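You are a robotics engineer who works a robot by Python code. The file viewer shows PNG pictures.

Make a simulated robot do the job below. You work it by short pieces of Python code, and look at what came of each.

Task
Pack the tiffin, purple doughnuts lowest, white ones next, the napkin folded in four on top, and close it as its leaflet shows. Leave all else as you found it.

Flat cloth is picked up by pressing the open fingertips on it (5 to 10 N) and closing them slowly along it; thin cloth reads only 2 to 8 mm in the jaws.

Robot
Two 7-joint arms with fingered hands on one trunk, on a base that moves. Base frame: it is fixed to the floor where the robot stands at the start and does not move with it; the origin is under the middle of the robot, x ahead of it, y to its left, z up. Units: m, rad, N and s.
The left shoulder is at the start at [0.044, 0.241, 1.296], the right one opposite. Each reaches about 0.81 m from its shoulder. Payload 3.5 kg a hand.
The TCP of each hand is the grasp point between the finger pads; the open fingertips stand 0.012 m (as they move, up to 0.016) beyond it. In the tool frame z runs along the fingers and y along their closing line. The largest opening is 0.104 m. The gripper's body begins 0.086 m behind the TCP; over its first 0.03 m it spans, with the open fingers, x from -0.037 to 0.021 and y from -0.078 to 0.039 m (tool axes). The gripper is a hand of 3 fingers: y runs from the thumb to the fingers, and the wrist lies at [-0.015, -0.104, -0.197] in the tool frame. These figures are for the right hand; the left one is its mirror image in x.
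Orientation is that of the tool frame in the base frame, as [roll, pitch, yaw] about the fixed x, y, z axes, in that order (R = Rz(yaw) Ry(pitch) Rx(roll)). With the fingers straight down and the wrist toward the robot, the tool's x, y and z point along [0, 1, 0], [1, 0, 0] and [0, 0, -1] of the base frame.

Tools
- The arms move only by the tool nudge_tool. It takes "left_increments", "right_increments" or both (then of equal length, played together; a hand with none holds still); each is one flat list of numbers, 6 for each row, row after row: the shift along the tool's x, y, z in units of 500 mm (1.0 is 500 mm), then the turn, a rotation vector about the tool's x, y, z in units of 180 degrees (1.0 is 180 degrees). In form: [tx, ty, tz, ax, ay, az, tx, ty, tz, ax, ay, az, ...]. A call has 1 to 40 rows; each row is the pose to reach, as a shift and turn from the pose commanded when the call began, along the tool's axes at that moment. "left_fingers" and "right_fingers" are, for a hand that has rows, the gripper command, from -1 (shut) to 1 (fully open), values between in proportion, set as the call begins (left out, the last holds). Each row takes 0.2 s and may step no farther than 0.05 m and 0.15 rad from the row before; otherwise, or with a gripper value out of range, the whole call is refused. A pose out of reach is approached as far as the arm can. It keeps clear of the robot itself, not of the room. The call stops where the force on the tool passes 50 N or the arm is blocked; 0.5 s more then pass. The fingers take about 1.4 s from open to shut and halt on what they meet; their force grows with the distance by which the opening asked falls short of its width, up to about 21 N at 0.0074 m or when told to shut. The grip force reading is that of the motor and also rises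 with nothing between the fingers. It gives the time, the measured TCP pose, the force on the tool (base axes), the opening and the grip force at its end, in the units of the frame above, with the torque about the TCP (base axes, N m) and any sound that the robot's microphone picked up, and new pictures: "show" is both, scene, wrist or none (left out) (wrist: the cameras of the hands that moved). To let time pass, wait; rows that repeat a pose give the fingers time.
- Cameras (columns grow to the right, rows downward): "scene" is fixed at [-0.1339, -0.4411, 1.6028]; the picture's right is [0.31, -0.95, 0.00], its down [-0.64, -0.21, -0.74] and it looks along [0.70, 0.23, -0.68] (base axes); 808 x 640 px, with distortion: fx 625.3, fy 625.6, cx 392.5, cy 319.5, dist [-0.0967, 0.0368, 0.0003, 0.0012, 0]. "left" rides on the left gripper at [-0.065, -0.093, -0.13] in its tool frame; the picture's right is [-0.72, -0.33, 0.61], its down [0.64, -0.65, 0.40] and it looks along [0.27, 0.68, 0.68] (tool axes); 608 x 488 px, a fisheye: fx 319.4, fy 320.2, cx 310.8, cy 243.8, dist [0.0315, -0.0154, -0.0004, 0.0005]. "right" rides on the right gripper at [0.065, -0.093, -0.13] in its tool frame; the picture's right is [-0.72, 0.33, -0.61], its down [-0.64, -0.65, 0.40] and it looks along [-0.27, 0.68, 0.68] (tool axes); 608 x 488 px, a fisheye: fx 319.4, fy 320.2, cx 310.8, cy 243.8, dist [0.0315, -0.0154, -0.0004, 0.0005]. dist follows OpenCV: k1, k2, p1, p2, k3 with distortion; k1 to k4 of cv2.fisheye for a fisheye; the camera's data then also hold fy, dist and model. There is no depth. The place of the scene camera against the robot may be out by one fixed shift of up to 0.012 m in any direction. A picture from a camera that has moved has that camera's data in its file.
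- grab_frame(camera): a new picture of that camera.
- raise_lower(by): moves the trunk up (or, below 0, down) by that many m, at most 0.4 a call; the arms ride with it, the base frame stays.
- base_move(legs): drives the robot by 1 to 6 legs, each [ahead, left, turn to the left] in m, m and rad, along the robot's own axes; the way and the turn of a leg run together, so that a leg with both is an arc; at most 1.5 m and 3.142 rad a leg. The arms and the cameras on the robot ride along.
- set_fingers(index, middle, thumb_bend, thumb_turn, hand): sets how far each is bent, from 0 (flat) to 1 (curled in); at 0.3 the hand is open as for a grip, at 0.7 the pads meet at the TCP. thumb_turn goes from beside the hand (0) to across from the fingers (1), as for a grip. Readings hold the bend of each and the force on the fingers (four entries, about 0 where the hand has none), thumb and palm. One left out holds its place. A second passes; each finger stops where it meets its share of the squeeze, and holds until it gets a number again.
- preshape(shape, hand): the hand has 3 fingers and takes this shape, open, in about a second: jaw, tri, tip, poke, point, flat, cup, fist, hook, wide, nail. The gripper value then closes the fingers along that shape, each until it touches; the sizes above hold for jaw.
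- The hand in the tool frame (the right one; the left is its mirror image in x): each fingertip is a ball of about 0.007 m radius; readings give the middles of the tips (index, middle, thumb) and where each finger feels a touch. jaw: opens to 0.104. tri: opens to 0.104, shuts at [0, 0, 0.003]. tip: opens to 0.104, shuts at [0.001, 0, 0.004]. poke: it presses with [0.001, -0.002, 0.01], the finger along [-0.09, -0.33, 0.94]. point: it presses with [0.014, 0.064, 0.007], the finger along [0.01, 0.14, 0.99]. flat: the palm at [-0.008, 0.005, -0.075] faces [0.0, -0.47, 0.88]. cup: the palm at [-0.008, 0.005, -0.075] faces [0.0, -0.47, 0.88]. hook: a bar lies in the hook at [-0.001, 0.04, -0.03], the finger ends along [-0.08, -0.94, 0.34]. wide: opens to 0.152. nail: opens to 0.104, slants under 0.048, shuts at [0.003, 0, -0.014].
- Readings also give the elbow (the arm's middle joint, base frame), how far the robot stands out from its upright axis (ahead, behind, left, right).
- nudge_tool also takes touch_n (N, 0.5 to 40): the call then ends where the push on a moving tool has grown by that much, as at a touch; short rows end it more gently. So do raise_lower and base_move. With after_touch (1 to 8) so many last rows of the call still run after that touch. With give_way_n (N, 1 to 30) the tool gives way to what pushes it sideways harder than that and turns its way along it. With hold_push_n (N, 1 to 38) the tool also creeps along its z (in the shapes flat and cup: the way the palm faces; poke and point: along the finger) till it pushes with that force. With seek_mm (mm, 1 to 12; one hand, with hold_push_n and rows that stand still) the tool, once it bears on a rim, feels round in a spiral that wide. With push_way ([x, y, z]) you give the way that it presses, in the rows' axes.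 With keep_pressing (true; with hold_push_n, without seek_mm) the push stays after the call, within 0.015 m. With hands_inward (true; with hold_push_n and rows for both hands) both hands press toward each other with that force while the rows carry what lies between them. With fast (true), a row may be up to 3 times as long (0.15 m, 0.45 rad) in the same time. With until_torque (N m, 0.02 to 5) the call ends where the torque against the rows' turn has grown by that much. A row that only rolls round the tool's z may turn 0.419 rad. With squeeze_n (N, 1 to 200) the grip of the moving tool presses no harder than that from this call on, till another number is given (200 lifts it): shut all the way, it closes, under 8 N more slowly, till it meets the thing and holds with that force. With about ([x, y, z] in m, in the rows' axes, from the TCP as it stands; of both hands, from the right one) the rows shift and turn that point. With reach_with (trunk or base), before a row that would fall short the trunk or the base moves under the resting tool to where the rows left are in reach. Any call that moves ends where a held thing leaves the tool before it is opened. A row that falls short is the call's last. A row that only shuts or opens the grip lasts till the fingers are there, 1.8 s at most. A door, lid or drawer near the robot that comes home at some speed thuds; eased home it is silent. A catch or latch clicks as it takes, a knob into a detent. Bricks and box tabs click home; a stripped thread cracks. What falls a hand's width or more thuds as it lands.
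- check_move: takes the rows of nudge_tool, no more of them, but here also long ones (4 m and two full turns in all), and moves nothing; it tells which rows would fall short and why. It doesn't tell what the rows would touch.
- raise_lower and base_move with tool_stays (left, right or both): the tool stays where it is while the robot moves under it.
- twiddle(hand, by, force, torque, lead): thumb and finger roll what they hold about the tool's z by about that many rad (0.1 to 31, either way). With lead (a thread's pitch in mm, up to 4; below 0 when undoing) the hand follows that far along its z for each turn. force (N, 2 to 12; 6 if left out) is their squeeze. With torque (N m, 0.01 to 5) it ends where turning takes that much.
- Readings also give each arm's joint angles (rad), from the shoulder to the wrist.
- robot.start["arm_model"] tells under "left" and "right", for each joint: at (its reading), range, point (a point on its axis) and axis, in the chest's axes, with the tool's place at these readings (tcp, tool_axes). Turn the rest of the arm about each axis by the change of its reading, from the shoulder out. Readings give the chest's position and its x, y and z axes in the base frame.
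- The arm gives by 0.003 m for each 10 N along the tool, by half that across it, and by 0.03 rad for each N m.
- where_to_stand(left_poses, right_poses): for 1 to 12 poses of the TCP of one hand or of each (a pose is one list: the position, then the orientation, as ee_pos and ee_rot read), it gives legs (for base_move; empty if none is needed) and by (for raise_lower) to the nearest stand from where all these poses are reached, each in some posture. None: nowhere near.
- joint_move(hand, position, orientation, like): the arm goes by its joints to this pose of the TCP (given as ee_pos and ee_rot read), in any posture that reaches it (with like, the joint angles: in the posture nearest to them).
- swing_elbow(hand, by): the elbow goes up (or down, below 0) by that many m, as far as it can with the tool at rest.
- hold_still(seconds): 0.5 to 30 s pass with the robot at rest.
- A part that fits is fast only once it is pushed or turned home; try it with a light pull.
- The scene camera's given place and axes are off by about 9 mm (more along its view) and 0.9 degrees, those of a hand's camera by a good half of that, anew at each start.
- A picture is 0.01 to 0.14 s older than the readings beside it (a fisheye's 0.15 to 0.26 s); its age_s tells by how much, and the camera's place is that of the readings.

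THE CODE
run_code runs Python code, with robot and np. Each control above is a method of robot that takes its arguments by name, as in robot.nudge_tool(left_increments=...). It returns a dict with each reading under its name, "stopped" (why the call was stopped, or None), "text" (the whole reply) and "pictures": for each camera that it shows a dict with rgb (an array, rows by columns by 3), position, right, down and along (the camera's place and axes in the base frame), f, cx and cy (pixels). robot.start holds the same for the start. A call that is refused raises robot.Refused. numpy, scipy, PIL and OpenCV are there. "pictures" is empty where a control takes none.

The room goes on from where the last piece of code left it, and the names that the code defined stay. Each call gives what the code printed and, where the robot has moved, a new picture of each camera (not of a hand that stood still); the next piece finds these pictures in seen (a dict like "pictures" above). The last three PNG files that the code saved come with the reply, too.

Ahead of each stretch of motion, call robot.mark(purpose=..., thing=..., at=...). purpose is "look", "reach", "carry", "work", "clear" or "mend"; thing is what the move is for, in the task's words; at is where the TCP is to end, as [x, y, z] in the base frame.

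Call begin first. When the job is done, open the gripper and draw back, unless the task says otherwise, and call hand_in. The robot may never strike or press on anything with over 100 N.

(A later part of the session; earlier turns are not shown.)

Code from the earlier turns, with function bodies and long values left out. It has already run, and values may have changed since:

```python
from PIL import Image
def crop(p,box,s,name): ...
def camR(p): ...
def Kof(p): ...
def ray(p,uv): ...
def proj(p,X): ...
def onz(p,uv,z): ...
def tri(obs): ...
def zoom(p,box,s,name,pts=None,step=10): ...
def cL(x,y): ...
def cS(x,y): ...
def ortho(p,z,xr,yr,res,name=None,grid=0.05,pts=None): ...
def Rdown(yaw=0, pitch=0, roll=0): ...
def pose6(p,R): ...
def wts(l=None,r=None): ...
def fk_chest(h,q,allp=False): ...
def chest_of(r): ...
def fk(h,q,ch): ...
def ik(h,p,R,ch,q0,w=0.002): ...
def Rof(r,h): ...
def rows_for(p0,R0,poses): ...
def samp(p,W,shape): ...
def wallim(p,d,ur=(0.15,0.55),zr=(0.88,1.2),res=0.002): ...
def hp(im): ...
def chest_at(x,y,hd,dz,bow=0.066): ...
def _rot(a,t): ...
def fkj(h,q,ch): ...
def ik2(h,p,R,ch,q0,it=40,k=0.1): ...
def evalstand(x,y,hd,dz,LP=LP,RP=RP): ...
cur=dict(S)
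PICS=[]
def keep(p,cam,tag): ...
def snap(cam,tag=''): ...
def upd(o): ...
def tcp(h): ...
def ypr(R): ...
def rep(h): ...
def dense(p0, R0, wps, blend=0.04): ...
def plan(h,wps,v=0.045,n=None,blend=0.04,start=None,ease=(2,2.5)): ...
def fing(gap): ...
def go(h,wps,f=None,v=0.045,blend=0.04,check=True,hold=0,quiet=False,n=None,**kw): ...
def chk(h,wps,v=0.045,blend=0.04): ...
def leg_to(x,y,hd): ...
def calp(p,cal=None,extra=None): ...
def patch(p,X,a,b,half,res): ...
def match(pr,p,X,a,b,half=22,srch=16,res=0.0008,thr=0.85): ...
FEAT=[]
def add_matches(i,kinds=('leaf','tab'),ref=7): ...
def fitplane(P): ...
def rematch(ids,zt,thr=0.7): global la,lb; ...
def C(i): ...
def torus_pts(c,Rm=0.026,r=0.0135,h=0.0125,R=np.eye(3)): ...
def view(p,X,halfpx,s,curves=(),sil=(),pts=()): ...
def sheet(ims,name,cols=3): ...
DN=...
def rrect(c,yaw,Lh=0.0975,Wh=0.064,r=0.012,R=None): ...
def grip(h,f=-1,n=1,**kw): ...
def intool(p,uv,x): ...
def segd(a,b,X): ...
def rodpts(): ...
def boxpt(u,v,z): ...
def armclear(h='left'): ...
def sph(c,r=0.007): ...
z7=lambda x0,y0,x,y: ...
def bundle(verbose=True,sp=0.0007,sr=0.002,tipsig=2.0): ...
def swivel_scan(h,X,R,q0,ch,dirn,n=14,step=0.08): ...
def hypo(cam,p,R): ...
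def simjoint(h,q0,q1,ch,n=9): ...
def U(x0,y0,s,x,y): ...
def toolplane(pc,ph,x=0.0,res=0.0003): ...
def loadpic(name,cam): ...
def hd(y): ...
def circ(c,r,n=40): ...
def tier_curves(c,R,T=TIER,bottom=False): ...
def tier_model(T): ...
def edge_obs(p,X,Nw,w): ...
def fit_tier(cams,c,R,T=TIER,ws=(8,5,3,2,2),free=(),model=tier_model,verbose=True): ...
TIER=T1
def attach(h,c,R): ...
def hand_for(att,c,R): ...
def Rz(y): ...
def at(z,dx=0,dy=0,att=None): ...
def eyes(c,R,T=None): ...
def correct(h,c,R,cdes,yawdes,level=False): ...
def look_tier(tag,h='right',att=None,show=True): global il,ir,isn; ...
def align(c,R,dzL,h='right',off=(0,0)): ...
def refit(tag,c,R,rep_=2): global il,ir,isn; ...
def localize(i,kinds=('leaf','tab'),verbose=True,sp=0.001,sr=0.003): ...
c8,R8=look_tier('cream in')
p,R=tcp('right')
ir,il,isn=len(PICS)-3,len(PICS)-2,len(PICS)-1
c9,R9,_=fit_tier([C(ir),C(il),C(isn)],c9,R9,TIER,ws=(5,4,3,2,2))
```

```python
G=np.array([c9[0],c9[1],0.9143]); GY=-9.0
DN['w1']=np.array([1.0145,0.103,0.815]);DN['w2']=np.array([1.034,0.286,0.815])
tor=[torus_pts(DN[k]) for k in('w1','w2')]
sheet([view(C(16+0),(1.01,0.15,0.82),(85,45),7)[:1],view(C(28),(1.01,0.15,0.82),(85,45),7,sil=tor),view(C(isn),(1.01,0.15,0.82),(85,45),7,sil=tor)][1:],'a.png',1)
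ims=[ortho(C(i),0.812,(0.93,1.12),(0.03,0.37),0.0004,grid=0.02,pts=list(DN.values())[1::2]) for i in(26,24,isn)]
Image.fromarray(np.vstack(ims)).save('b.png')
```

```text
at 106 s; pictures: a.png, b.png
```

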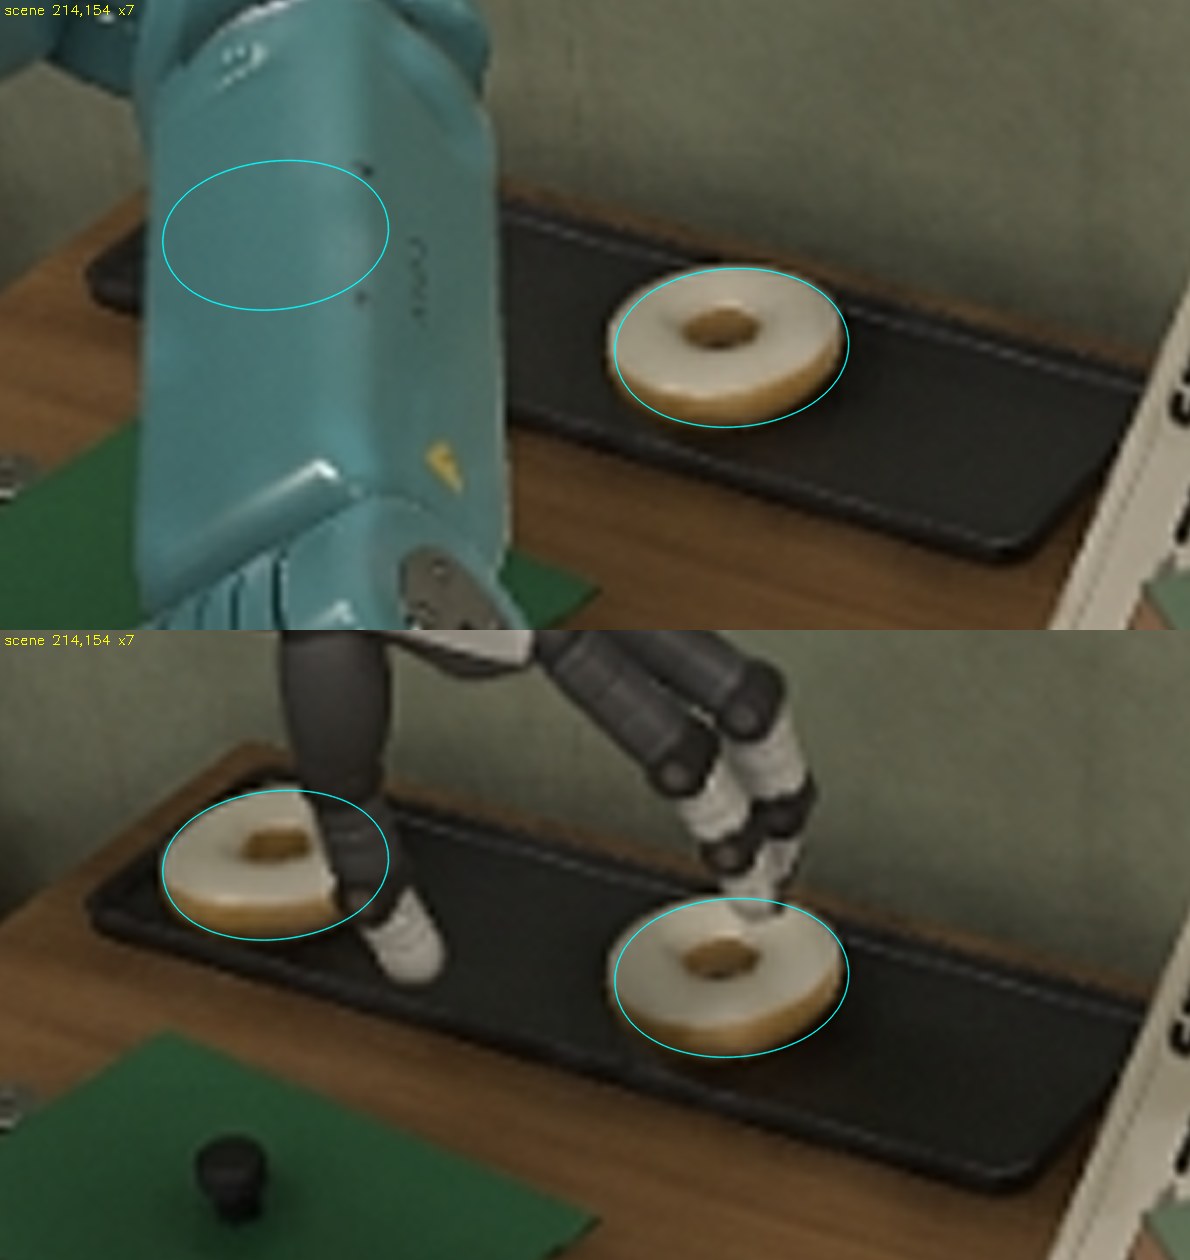

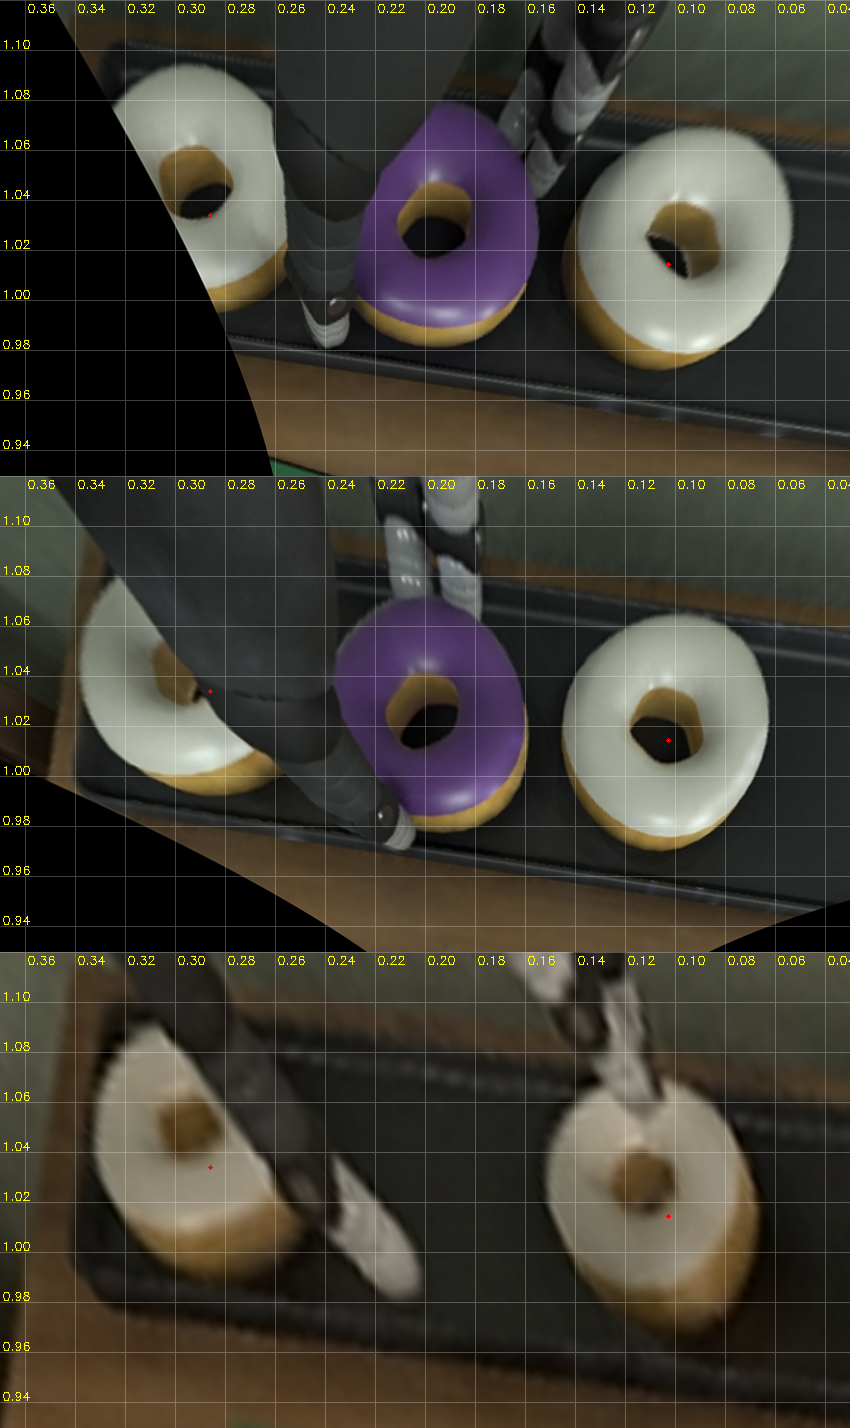

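```python
DN['w1']=np.array([1.0135,0.1045,0.815]);DN['w2']=np.array([1.033,0.287,0.815])
Rk=Rdown(-60,0,10)
chk('left',[(DN['w1']+[0,0,0.045],Rk),(DN['w1']+[0,0,0.003],Rk)])
for yw,ro in((-52,15),(-52,18),(-48,15)): chk('left',[(DN['w2']+[0,0,0.045],Rdown(yw,0,ro)),(DN['w2']+[0,0,0.003],Rdown(yw,0,ro))])
robot.mark(purpose='reach',thing='white doughnut',at=[1.0135,0.1045,0.818])
go('left',[(DN['w1']+[-0.04,-0.005,0.095],Rk,0.05),(DN['w1']+[0,0,0.04],Rk)],f=fing(0.088))
snap('left','over w1'); tor=[torus_pts(DN[k]) for k in('w1','w2')]
sheet([view(C(-1),DN['w1'],(150,150),3,sil=tor)],'a.png')
```

```text
11 every row is in reach
13 every row is in reach
13 every row is in reach
13 every row is in reach
left t=108.7 stop: None | p [1.0127 0.1053 0.8547] ypr [-59.98   0.03   9.68] F [-0.1, -0.3, 0.2] M [-0.02, 0.02, -0.03] gap 0.0868 grip 0.2 ff [0.0, 0.0, 0.0, 0.0, 0.0, 0.0] elbow [0.6987, 0.2728, 1.1506] q [ 1.34  1.02 -1.64  0.76  2.13 -0.6  -0.92]
    ["left joints allow a turn about the tool's z of: [0.175, 0.0]"]
at 109 s; pictures: scene, left, a.png
```

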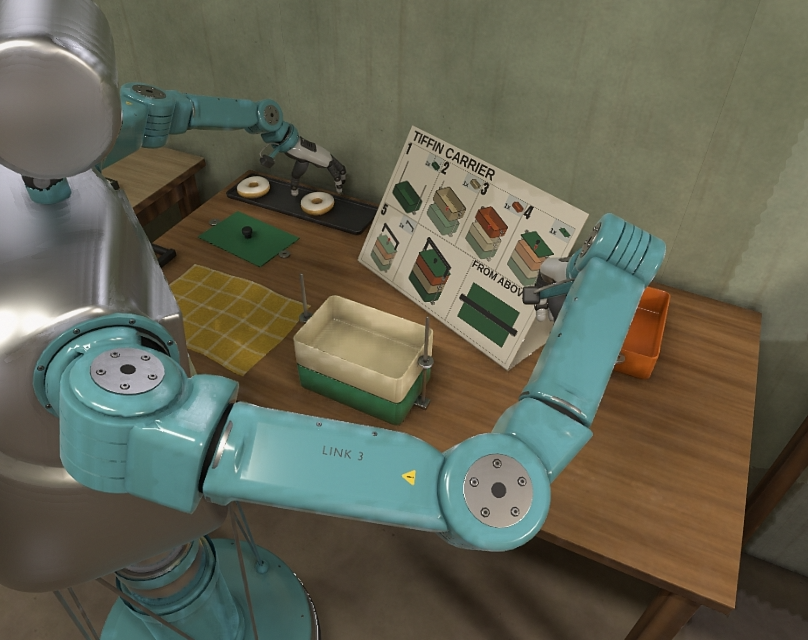

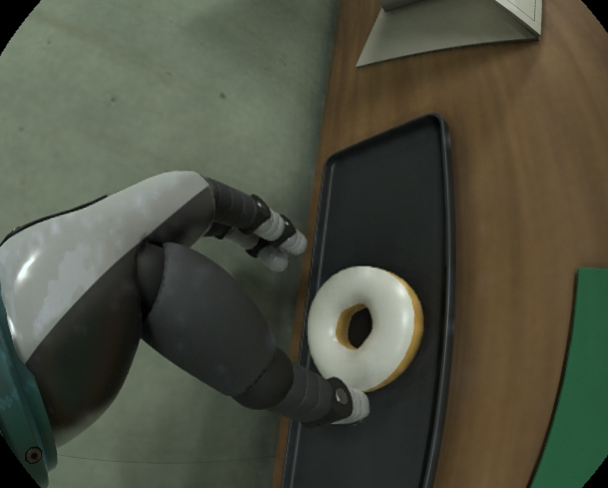

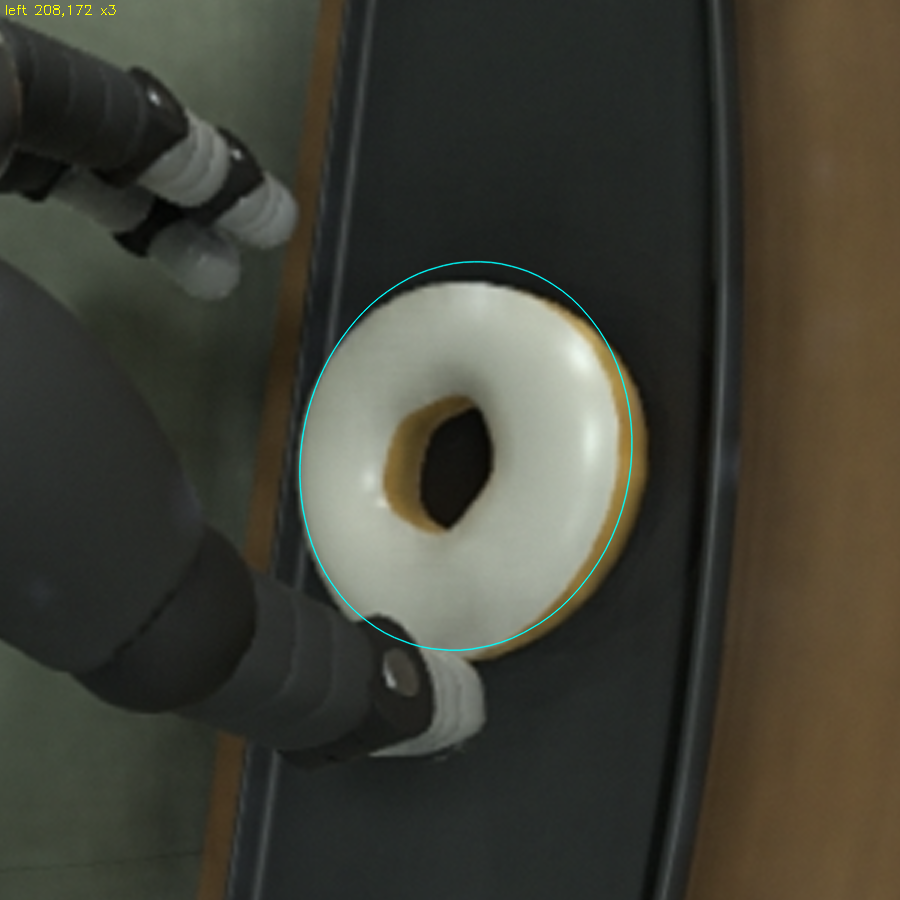

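```python
def pick_dn(X,Rk):
    go('left',[(np.r_[X[:2],0.84],Rk,0.008),(np.r_[X[:2],0.818],Rk)],v=0.012,touch_n=2.5); print(cur.get('left_touch'))
    if tcp('left')[0][2]>0.821: return False
    grip('left',-1,n=4,squeeze_n=9); print(cur.get('left_touch'))
    return cur['left_grip_force']>7 and cur['left_finger_gap']>0.066
if pick_dn(np.array([1.0112,0.1073]),Rk):
    Rp=Rdown(GY-33,0,8)
    robot.mark(purpose='carry',thing='white doughnut',at=list(map(float,boxpt(-0.048,-0.004,0.876))))
    p,R=tcp('left')
    go('left',[(p+[-0.004,0,0.045],R,0.025),((0.82,0.03,0.98),Rdown(-48,0,9),0.08),((0.65,-0.15,0.99),Rp,0.06),(boxpt(-0.046,0.0,0.975),Rp,0.025),(boxpt(-0.048,-0.004,0.94),Rp)],v=0.042)
    print(cur['left_fingertips'],cur.get('left_touch'))
    for c in('left','scene'): snap(c,'w1 over box')
    P=armclear(); ch=chest_of(cur); X=boxpt(-0.048,-0.004,0.876)
    qq,e,m,P2=ik2('left',X,Rp,ch,cur['left_joint angles'],k=0)
    print('forearm now %.3f, at bottom %.3f hand %.3f'%(segd(P[3],P[5],rodpts()),segd(P2[3],P2[5],rodpts()),segd(P2[5],X+Rp@[0.008,-0.02,-0.1],rodpts())),qq,m)
    cv=[rrect(G,GY)]
    sheet([view(C(-2),(330,300),(200,180),2.5,curves=cv)],'a.png',2)
```

```text
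left t=110.6 stop: None | p [1.0119 0.1031 0.8185] ypr [-59.91  -0.03  10.26] F [-0.6, 0.1, -0.2] M [-0.01, 0.02, -0.03] gap 0.0868 grip 0.1 ff [0.1, 0.0, 0.1, 0.1, 0.0, 0.0] elbow [0.6938, 0.2543, 1.1291] q [ 1.23  0.94 -1.55  0.63  2.2  -0.57 -1.05]
    ["left joints allow a turn about the tool's z of: [0.0, 0.0]"]
[None, [0.0144, 0.0672, -0.0112], None]
left t=112.0 stop: None | p [1.012  0.1032 0.8188] ypr [-59.91  -0.03  10.26] F [0.1, -0.5, -0.5] M [0.0, 0.0, 0.0] gap 0.0705 grip 8.9 ff [5.9, 2.9, 0.0, 0.0, 8.3, 0.1] elbow [0.6938, 0.2543, 1.1291] q [ 1.23  0.94 -1.56  0.63  2.2  -0.57 -1.05]
    ["left joints allow a turn about the tool's z of: [0.0, 0.0]"]
   tips [[-0.006, 0.0437, 0.0039], [0.0118, 0.0443, 0.0044], [-0.0003, -0.0426, 0.0024]]
[[-0.0039, 0.0389, 0.0043], [0.0085, 0.0399, 0.0039], [-0.0015, -0.0379, 0.0034]]
left t=116.2 stop: None | p [ 0.5195 -0.2327  0.9391] ypr [-42.33   0.03   8.02] F [-0.9, 0.1, 0.2] M [0.0, -0.02, 0.01] gap 0.0702 grip 8.6 ff [5.9, 3.0, 0.1, 0.1, 8.3, 0.1] elbow [0.6359, 0.0089, 1.1998] q [ 1.68  0.11 -1.82  1.89  0.88 -1.62  1.8 ]
    ["left joints allow a turn about the tool's z of: [3.491, -1.745]"]
[[-0.006, 0.0437, 0.0039], [0.0118, 0.0443, 0.0044], [-0.0003, -0.0426, 0.0024]] [[-0.005, 0.0376, 0.0049], [0.0087, 0.0389, 0.0034], [-0.0013, -0.0369, 0.0023]]
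forearm now 0.165, at bottom 0.119 hand 0.071 [ 1.5705  0.0714 -1.9238  1.7952  0.7624 -1.5411  1.8399] 0.4660177819631741
at 116 s; pictures: scene, left, a.png
```

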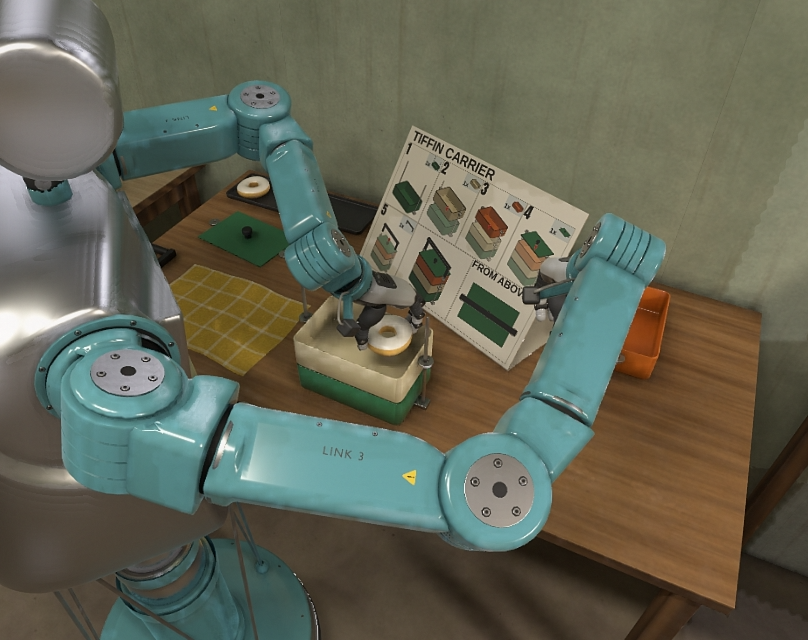

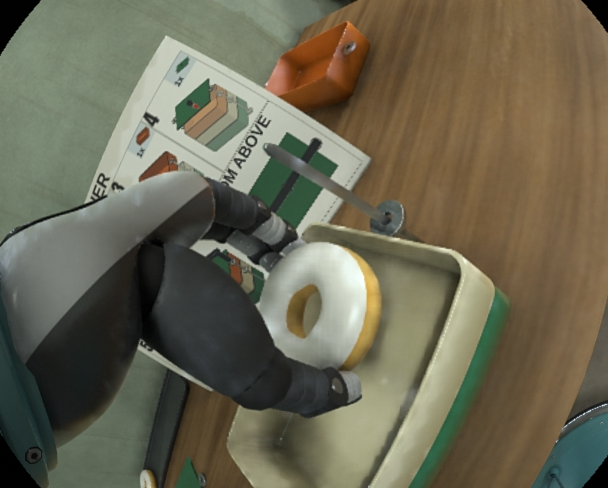

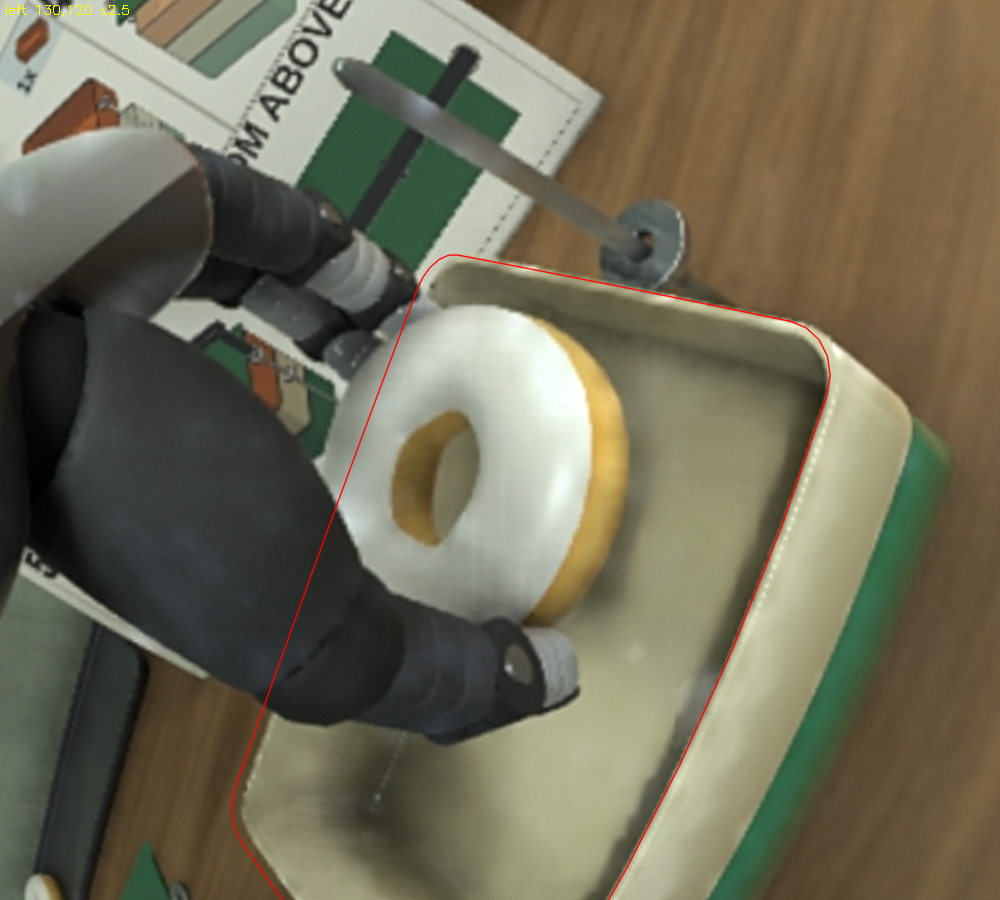

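```python
def put_dn(u,v,Rp,thing):
    go('left',[(boxpt(u,v,0.872),Rp)],v=0.012,touch_n=2); print(cur.get('left_touch'))
    if tcp('left')[0][2]>0.883: return False
    robot.mark(purpose='clear',thing=thing,at=list(map(float,boxpt(u,v,0.97))))
    grip('left',fing(0.083)); print(cur.get('left_touch')); return True
if put_dn(-0.047,-0.005,Rp,'white doughnut'):
    p,R=tcp('left'); Rk=Rdown(-54,0,16)
    robot.mark(purpose='reach',thing='second white doughnut',at=[1.032,0.288,0.818])
    go('left',[(p+[0,0,0.07],R,0.015),(boxpt(-0.04,0.02,0.985),R,0.025),((0.67,-0.14,0.995),Rdown(-44,0,9),0.06),(DN['w2']+[-0.05,-0.03,0.10],Rk,0.05),(DN['w2']+[-0.001,0.001,0.04],Rk)],v=0.045)
    snap('left','over w2'); snap('scene','over w2'); tor=[torus_pts(DN[k]) for k in('w2',)]
    sheet([view(C(-2),DN['w2'],(150,150),3,sil=tor),ortho(C(-2),0.812,(0.96,1.12),(0.2,0.37),0.0002,grid=0.02)],'a.png',2)
```

```text
left t=119.6 stop: stopped in row 8 (left hand): the force on the tool changed by as much as was asked; the commanded pose now lies on the row's line, as far along as the tool got | p [ 0.5199 -0.2323  0.8765] ypr [-41.82   0.03   8.02] F [0.9, 0.0, 2.0] M [0.03, -0.02, 0.02] gap 0.0702 grip 9.1 ff [6.0, 3.1, 0.0, 0.0, 8.0, 0.0] elbow [0.6286, 0.006, 1.1699] q [ 1.57  0.07 -1.93  1.8   0.76 -1.54  1.85]
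    ["left joints allow a turn about the tool's z of: [1.222, -1.571]", "stopped in row 8 (left hand): the force on the tool changed by as much as was asked; the commanded pose now lies on the row's line, as far along as the tool got"]
[[-0.0046, 0.0375, 0.0042], [0.0073, 0.039, 0.0043], [-0.001, -0.0377, 0.0025]]
left t=120.9 stop: None | p [ 0.5198 -0.2323  0.876 ] ypr [-41.82   0.03   8.02] F [0.0, 0.3, 0.1] M [0.0, 0.0, 0.02] gap 0.082 grip 0.0 ff [0.0, 0.0, 0.0, 0.0, 0.0, 0.0] elbow [0.6286, 0.006, 1.1699] q [ 1.57  0.07 -1.93  1.8   0.76 -1.54  1.85]
    ["left joints allow a turn about the tool's z of: [1.222, -1.571]"]
   tips [[-0.0059, 0.0494, 0.0034], [0.0108, 0.0489, 0.0043], [-0.0001, -0.0501, 0.0025]]
[[-0.0046, 0.0375, 0.0042], [0.0073, 0.039, 0.0043], [-0.001, -0.0377, 0.0025]]
left t=125.5 stop: None | p [1.0328 0.2886 0.8539] ypr [-54.     0.14  16.16] F [0.6, 0.0, -0.2] M [-0.01, -0.03, 0.03] gap 0.0817 grip 0.0 ff [0.0, 0.1, 0.0, 0.1, 0.0, 0.1] elbow [0.682, 0.3273, 1.1574] q [ 1.29  1.21 -1.82  0.58  2.68 -0.61 -1.46]
    ["left joints allow a turn about the tool's z of: [0.0, -0.175]"]
at 126 s; pictures: scene, left, a.png
```

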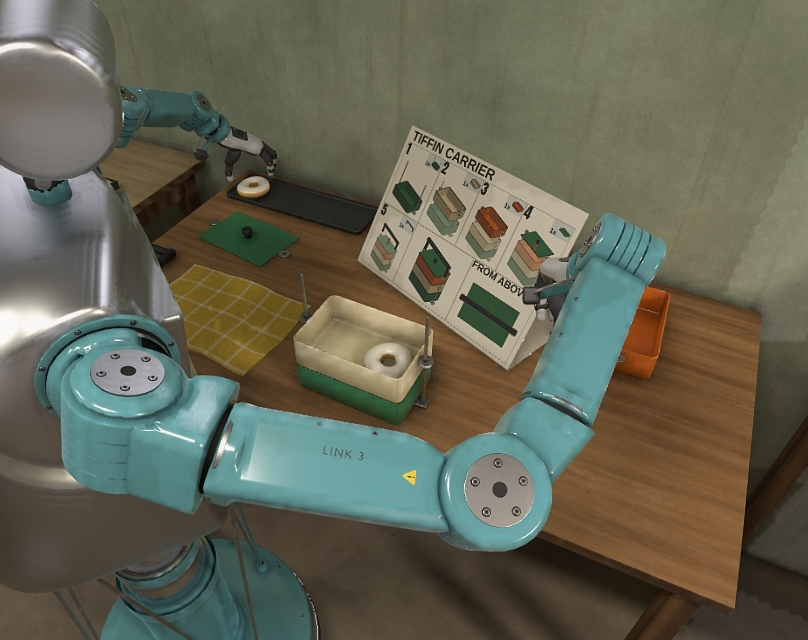

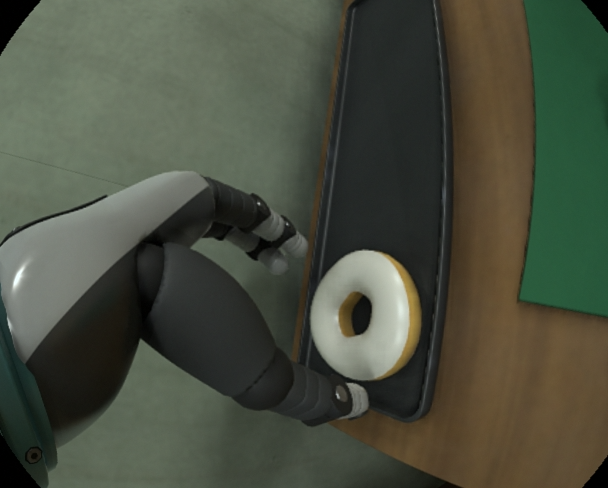

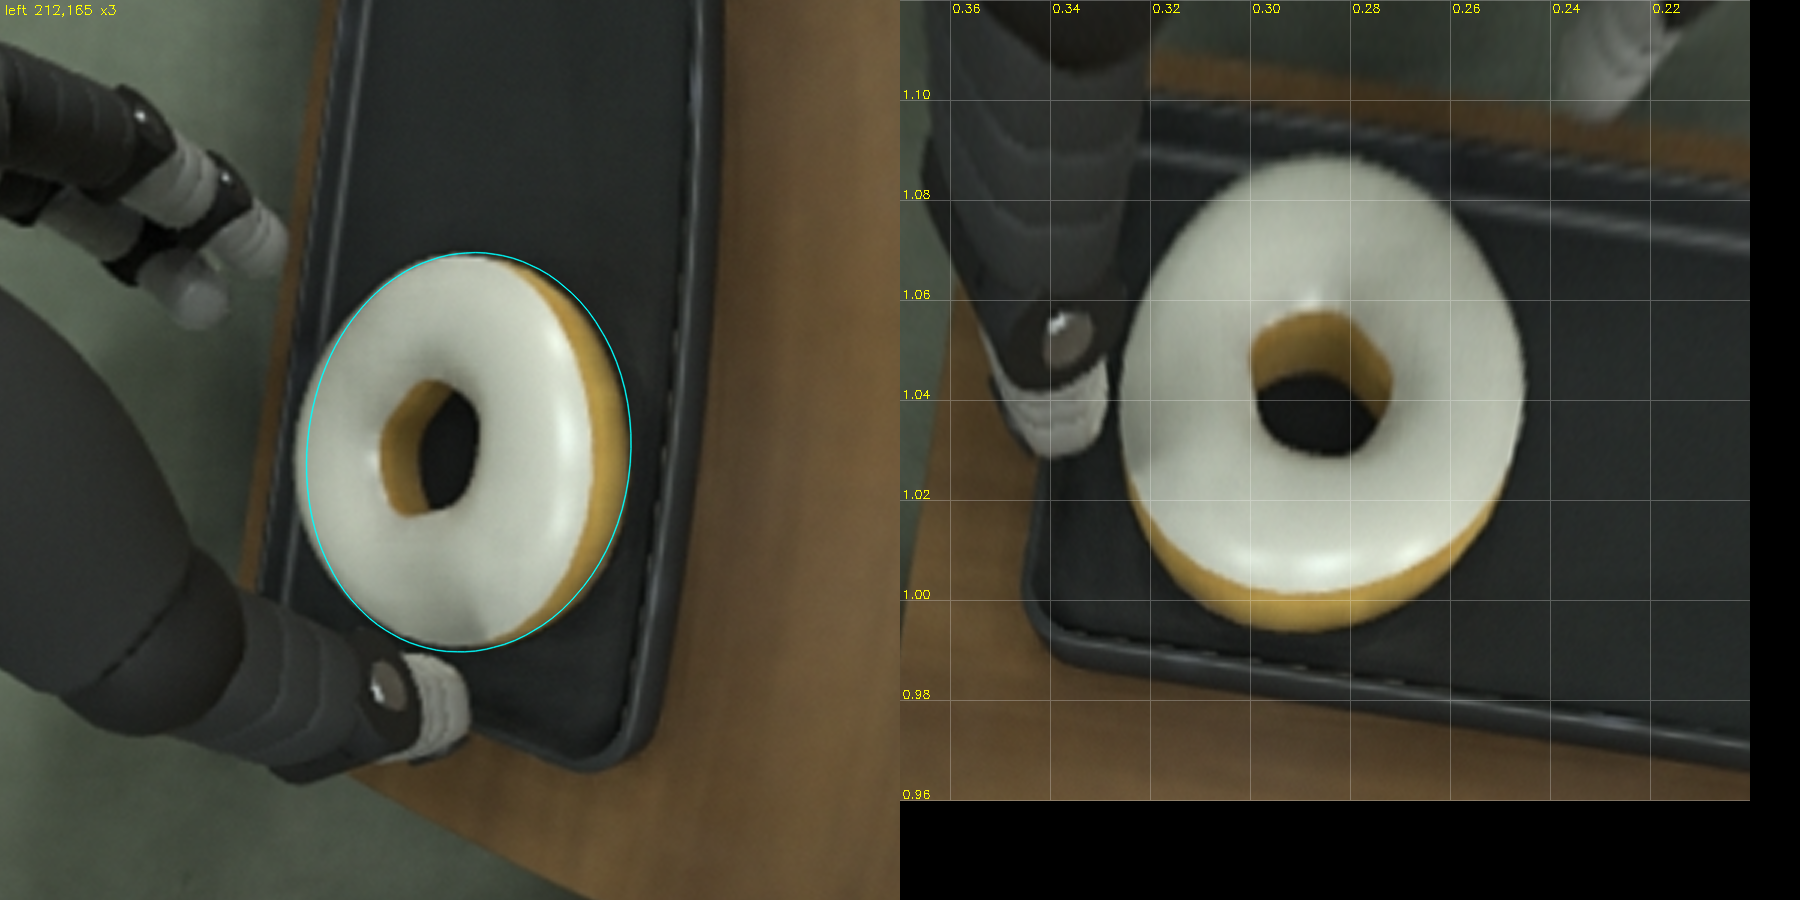

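```python
X=np.array([1.033,0.2865])
go('left',[(np.r_[X,0.84],Rk,0.008),(np.r_[X,0.818],Rk)],f=fing(0.087),v=0.012,touch_n=2.5)
ok=tcp('left')[0][2]<0.822
if ok:
    grip('left',-1,n=4,squeeze_n=9); print(cur.get('left_touch')); ok=cur['left_grip_force']>7 and cur['left_finger_gap']>0.066
if ok:
    Rp=Rdown(GY-33,0,12)
    robot.mark(purpose='carry',thing='second white doughnut',at=list(map(float,boxpt(0.042,-0.003,0.876))))
    p,R=tcp('left')
    go('left',[(p+[-0.004,0,0.045],R,0.025),((0.83,0.08,0.98),Rdown(-48,0,14),0.08),((0.66,-0.14,0.995),Rp,0.05),(boxpt(0.03,0.015,0.985),Rp,0.025),(boxpt(0.042,-0.003,0.94),Rp)],v=0.042)
    print(cur['left_fingertips'],cur.get('left_touch'))
    for c in('left','scene'): snap(c,'w2 over box')
    P=armclear(); ch=chest_of(cur); X=boxpt(0.042,-0.003,0.876)
    qq,e,m,P2=ik2('left',X,Rp,ch,cur['left_joint angles'],k=0)
    print('forearm now %.3f, at bottom %.3f hand %.3f'%(segd(P[3],P[5],rodpts()),segd(P2[3],P2[5],rodpts()),segd(P2[5],X+Rp@[0.008,-0.02,-0.1],rodpts())),qq,m)
    sheet([view(C(-2),(330,300),(200,180),2.5,curves=cv)],'a.png',2)
```

```text
left t=127.8 stop: None | p [1.031  0.2846 0.8184] ypr [-53.91   0.03  15.7 ] F [-0.1, -0.2, -0.5] M [0.03, 0.04, 0.01] gap 0.0854 grip 0.1 ff [0.0, 0.0, 0.0, 0.0, 0.1, 0.0] elbow [0.6798, 0.2885, 1.1158] q [ 1.12  1.02 -1.68  0.25  2.81 -0.73 -1.61]
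    ["left joints allow a turn about the tool's z of: [0.0, -0.349]"]
left t=129.3 stop: None | p [1.0311 0.2848 0.8189] ypr [-53.91   0.03  15.7 ] F [0.4, -0.3, 1.3] M [-0.01, -0.06, 0.04] gap 0.0721 grip 8.9 ff [6.3, 2.6, 0.1, 0.0, 8.2, 0.0] elbow [0.6872, 0.2888, 1.1145] q [ 1.12  1.02 -1.68  0.25  2.81 -0.73 -1.61]
    ["left joints allow a turn about the tool's z of: [0.0, -0.349]"]
   tips [[-0.0066, 0.0431, 0.0038], [0.0103, 0.0422, 0.0041], [0.0001, -0.0438, 0.0029]]
[[-0.005, 0.0397, 0.0056], [0.0087, 0.0366, 0.0037], [0.0022, -0.0399, 0.0037]]
left t=134.0 stop: None | p [ 0.5357 -0.1428  0.9374] ypr [-42.29  -0.2   12.09] F [0.0, 0.1, -0.1] M [0.02, -0.02, 0.0] gap 0.0713 grip 8.8 ff [6.7, 2.8, 0.0, 0.1, 8.4, 0.0] elbow [0.6706, 0.0537, 1.1973] q [ 1.66  0.29 -1.85  2.2   0.84 -1.77  1.87]
    ["left joints allow a turn about the tool's z of: [4.538, -1.222]"]
[[-0.0069, 0.0433, 0.0036], [0.0103, 0.0422, 0.0041], [0.0001, -0.0438, 0.0029]] [[-0.0052, 0.0396, 0.0047], [0.0094, 0.0373, 0.0037], [0.002, -0.0381, 0.003]]
forearm now 0.158, at bottom 0.109 hand 0.074 [ 1.5541  0.2548 -1.97    2.114   0.6903 -1.6999  1.9117] 0.3072291760116872
at 134 s; pictures: scene, left, a.png
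```

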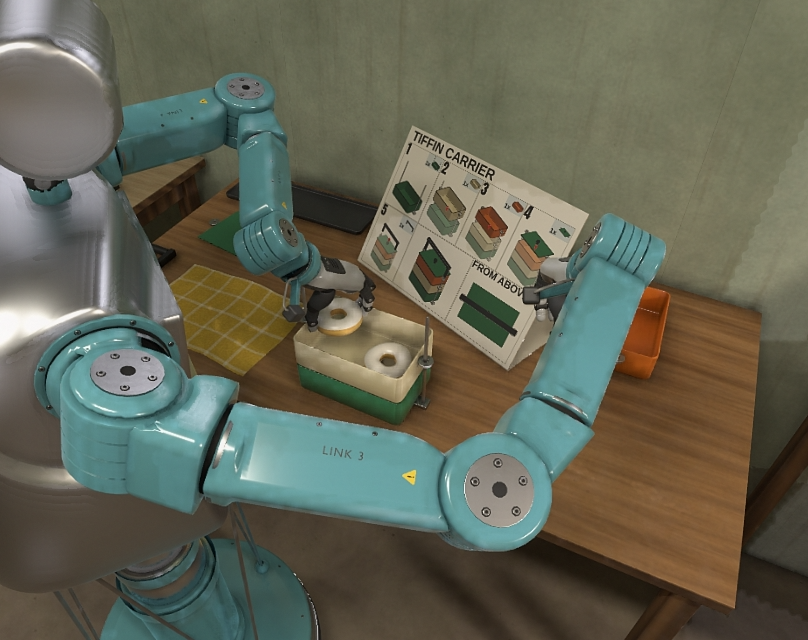

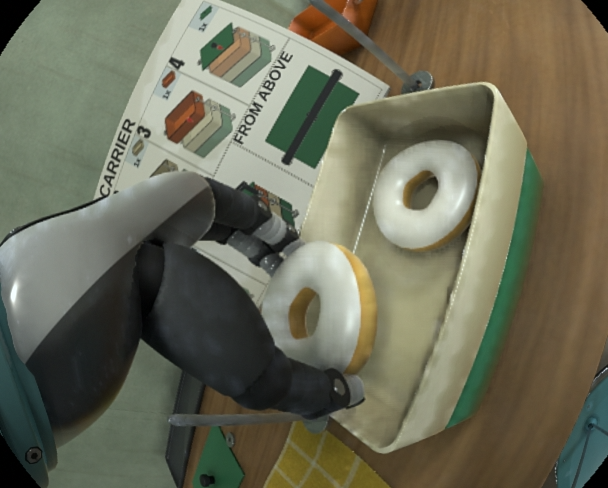

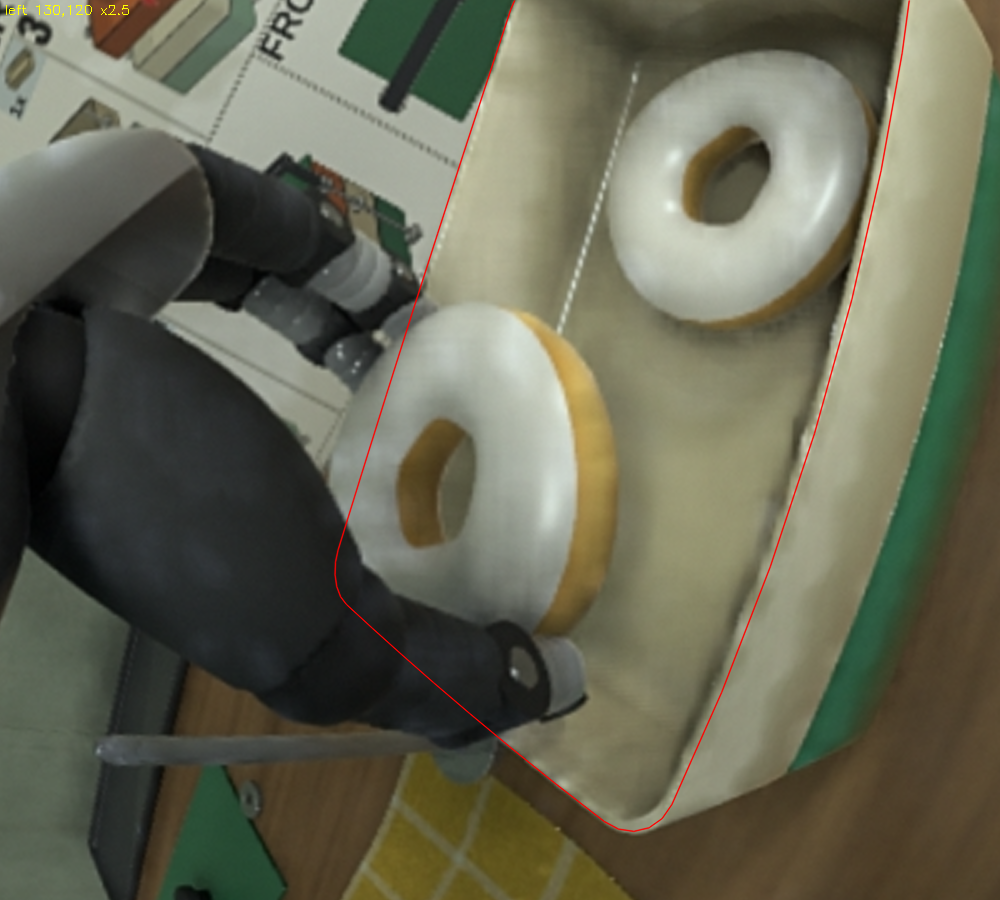

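```python
ok=put_dn(0.042,-0.004,Rp,'second white doughnut')
OC=np.array([0.795,-0.612,0.856])
Ro=Rz(82)
co,Ro,_=fit_tier([C(7),C(33),C(6)],OC,Ro,TIER,ws=(12,8,6,4,3,2,2))
co,Ro,_=fit_tier([C(7),C(33),C(6)],co,Ro,TIER,ws=(6,4,3,2,2))
cv=tier_curves(co,Ro,TIER)
sheet([view(C(7),co,(70,70),6,curves=cv),view(C(6),co,(60,60),7,curves=cv)],'a.png',2)
c_,n__=fitplane(np.array([f['Xb'] for f in FEAT if f['k']=='leaf' and 'Xb' in f]))
def onleaf(uv): d=ray(C(7),uv); o=C(7)['position']; return o+d*((c_-o)@n__)/(d@n__)
LEAF=np.array([onleaf(u) for u in[(357.5,260),(507.5,370),(589,214),(412,125.5)]]); print(LEAF, onz(C(7),(572,321.5),0.80))
```

```text
left t=137.4 stop: stopped in row 8 (left hand): the force on the tool changed by as much as was asked; the commanded pose now lies on the row's line, as far along as the tool got | p [ 0.5333 -0.1472  0.876 ] ypr [-41.85  -0.09  12.09] F [-0.5, 0.7, 0.6] M [-0.04, -0.02, 0.01] gap 0.0704 grip 8.6 ff [6.5, 2.6, 0.1, 0.0, 8.1, 0.0] elbow [0.6597, 0.0472, 1.1625] q [ 1.55  0.25 -1.96  2.11  0.7  -1.71  1.91]
    ["left joints allow a turn about the tool's z of: [1.396, -1.222]", "stopped in row 8 (left hand): the force on the tool changed by as much as was asked; the commanded pose now lies on the row's line, as far along as the tool got"]
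[[-0.0033, 0.0379, 0.0035], [0.0089, 0.0366, 0.0043], [0.0017, -0.0404, 0.0024]]
left t=138.5 stop: None | p [ 0.5334 -0.1471  0.8756] ypr [-41.83  -0.2   12.09] F [0.0, 0.6, 0.1] M [-0.01, -0.01, 0.01] gap 0.0811 grip 0.1 ff [0.1, 0.1, 0.0, 0.0, 0.0, 0.0] elbow [0.663, 0.045, 1.1617] q [ 1.55  0.25 -1.96  2.11  0.7  -1.7   1.91]
    ["left joints allow a turn about the tool's z of: [1.396, -1.222]"]
   tips [[-0.0057, 0.0486, 0.0042], [0.0115, 0.0479, 0.0043], [0.0002, -0.0494, 0.0032]]
[[-0.0033, 0.0379, 0.0035], [0.0089, 0.0366, 0.0043], [0.0017, -0.0404, 0.0024]]
fit c [ 0.786  -0.6086  0.8575] yaw,pitch,roll [82.98 -0.13 -0.57] n [102, 45, 99] med 0.21 {}
fit c [ 0.7858 -0.6086  0.8577] yaw,pitch,roll [82.97  0.03 -0.51] n [102, 46, 99] med 0.23 {}
[[ 0.8461 -0.0584  0.8055]
 [ 0.6301 -0.4183  0.8051]
 [ 0.7596 -0.4946  1.0649]
 [ 0.975  -0.134   1.064 ]] [ 0.7996 -0.5149  0.8   ]
at 139 s; pictures: scene, left, a.png
```

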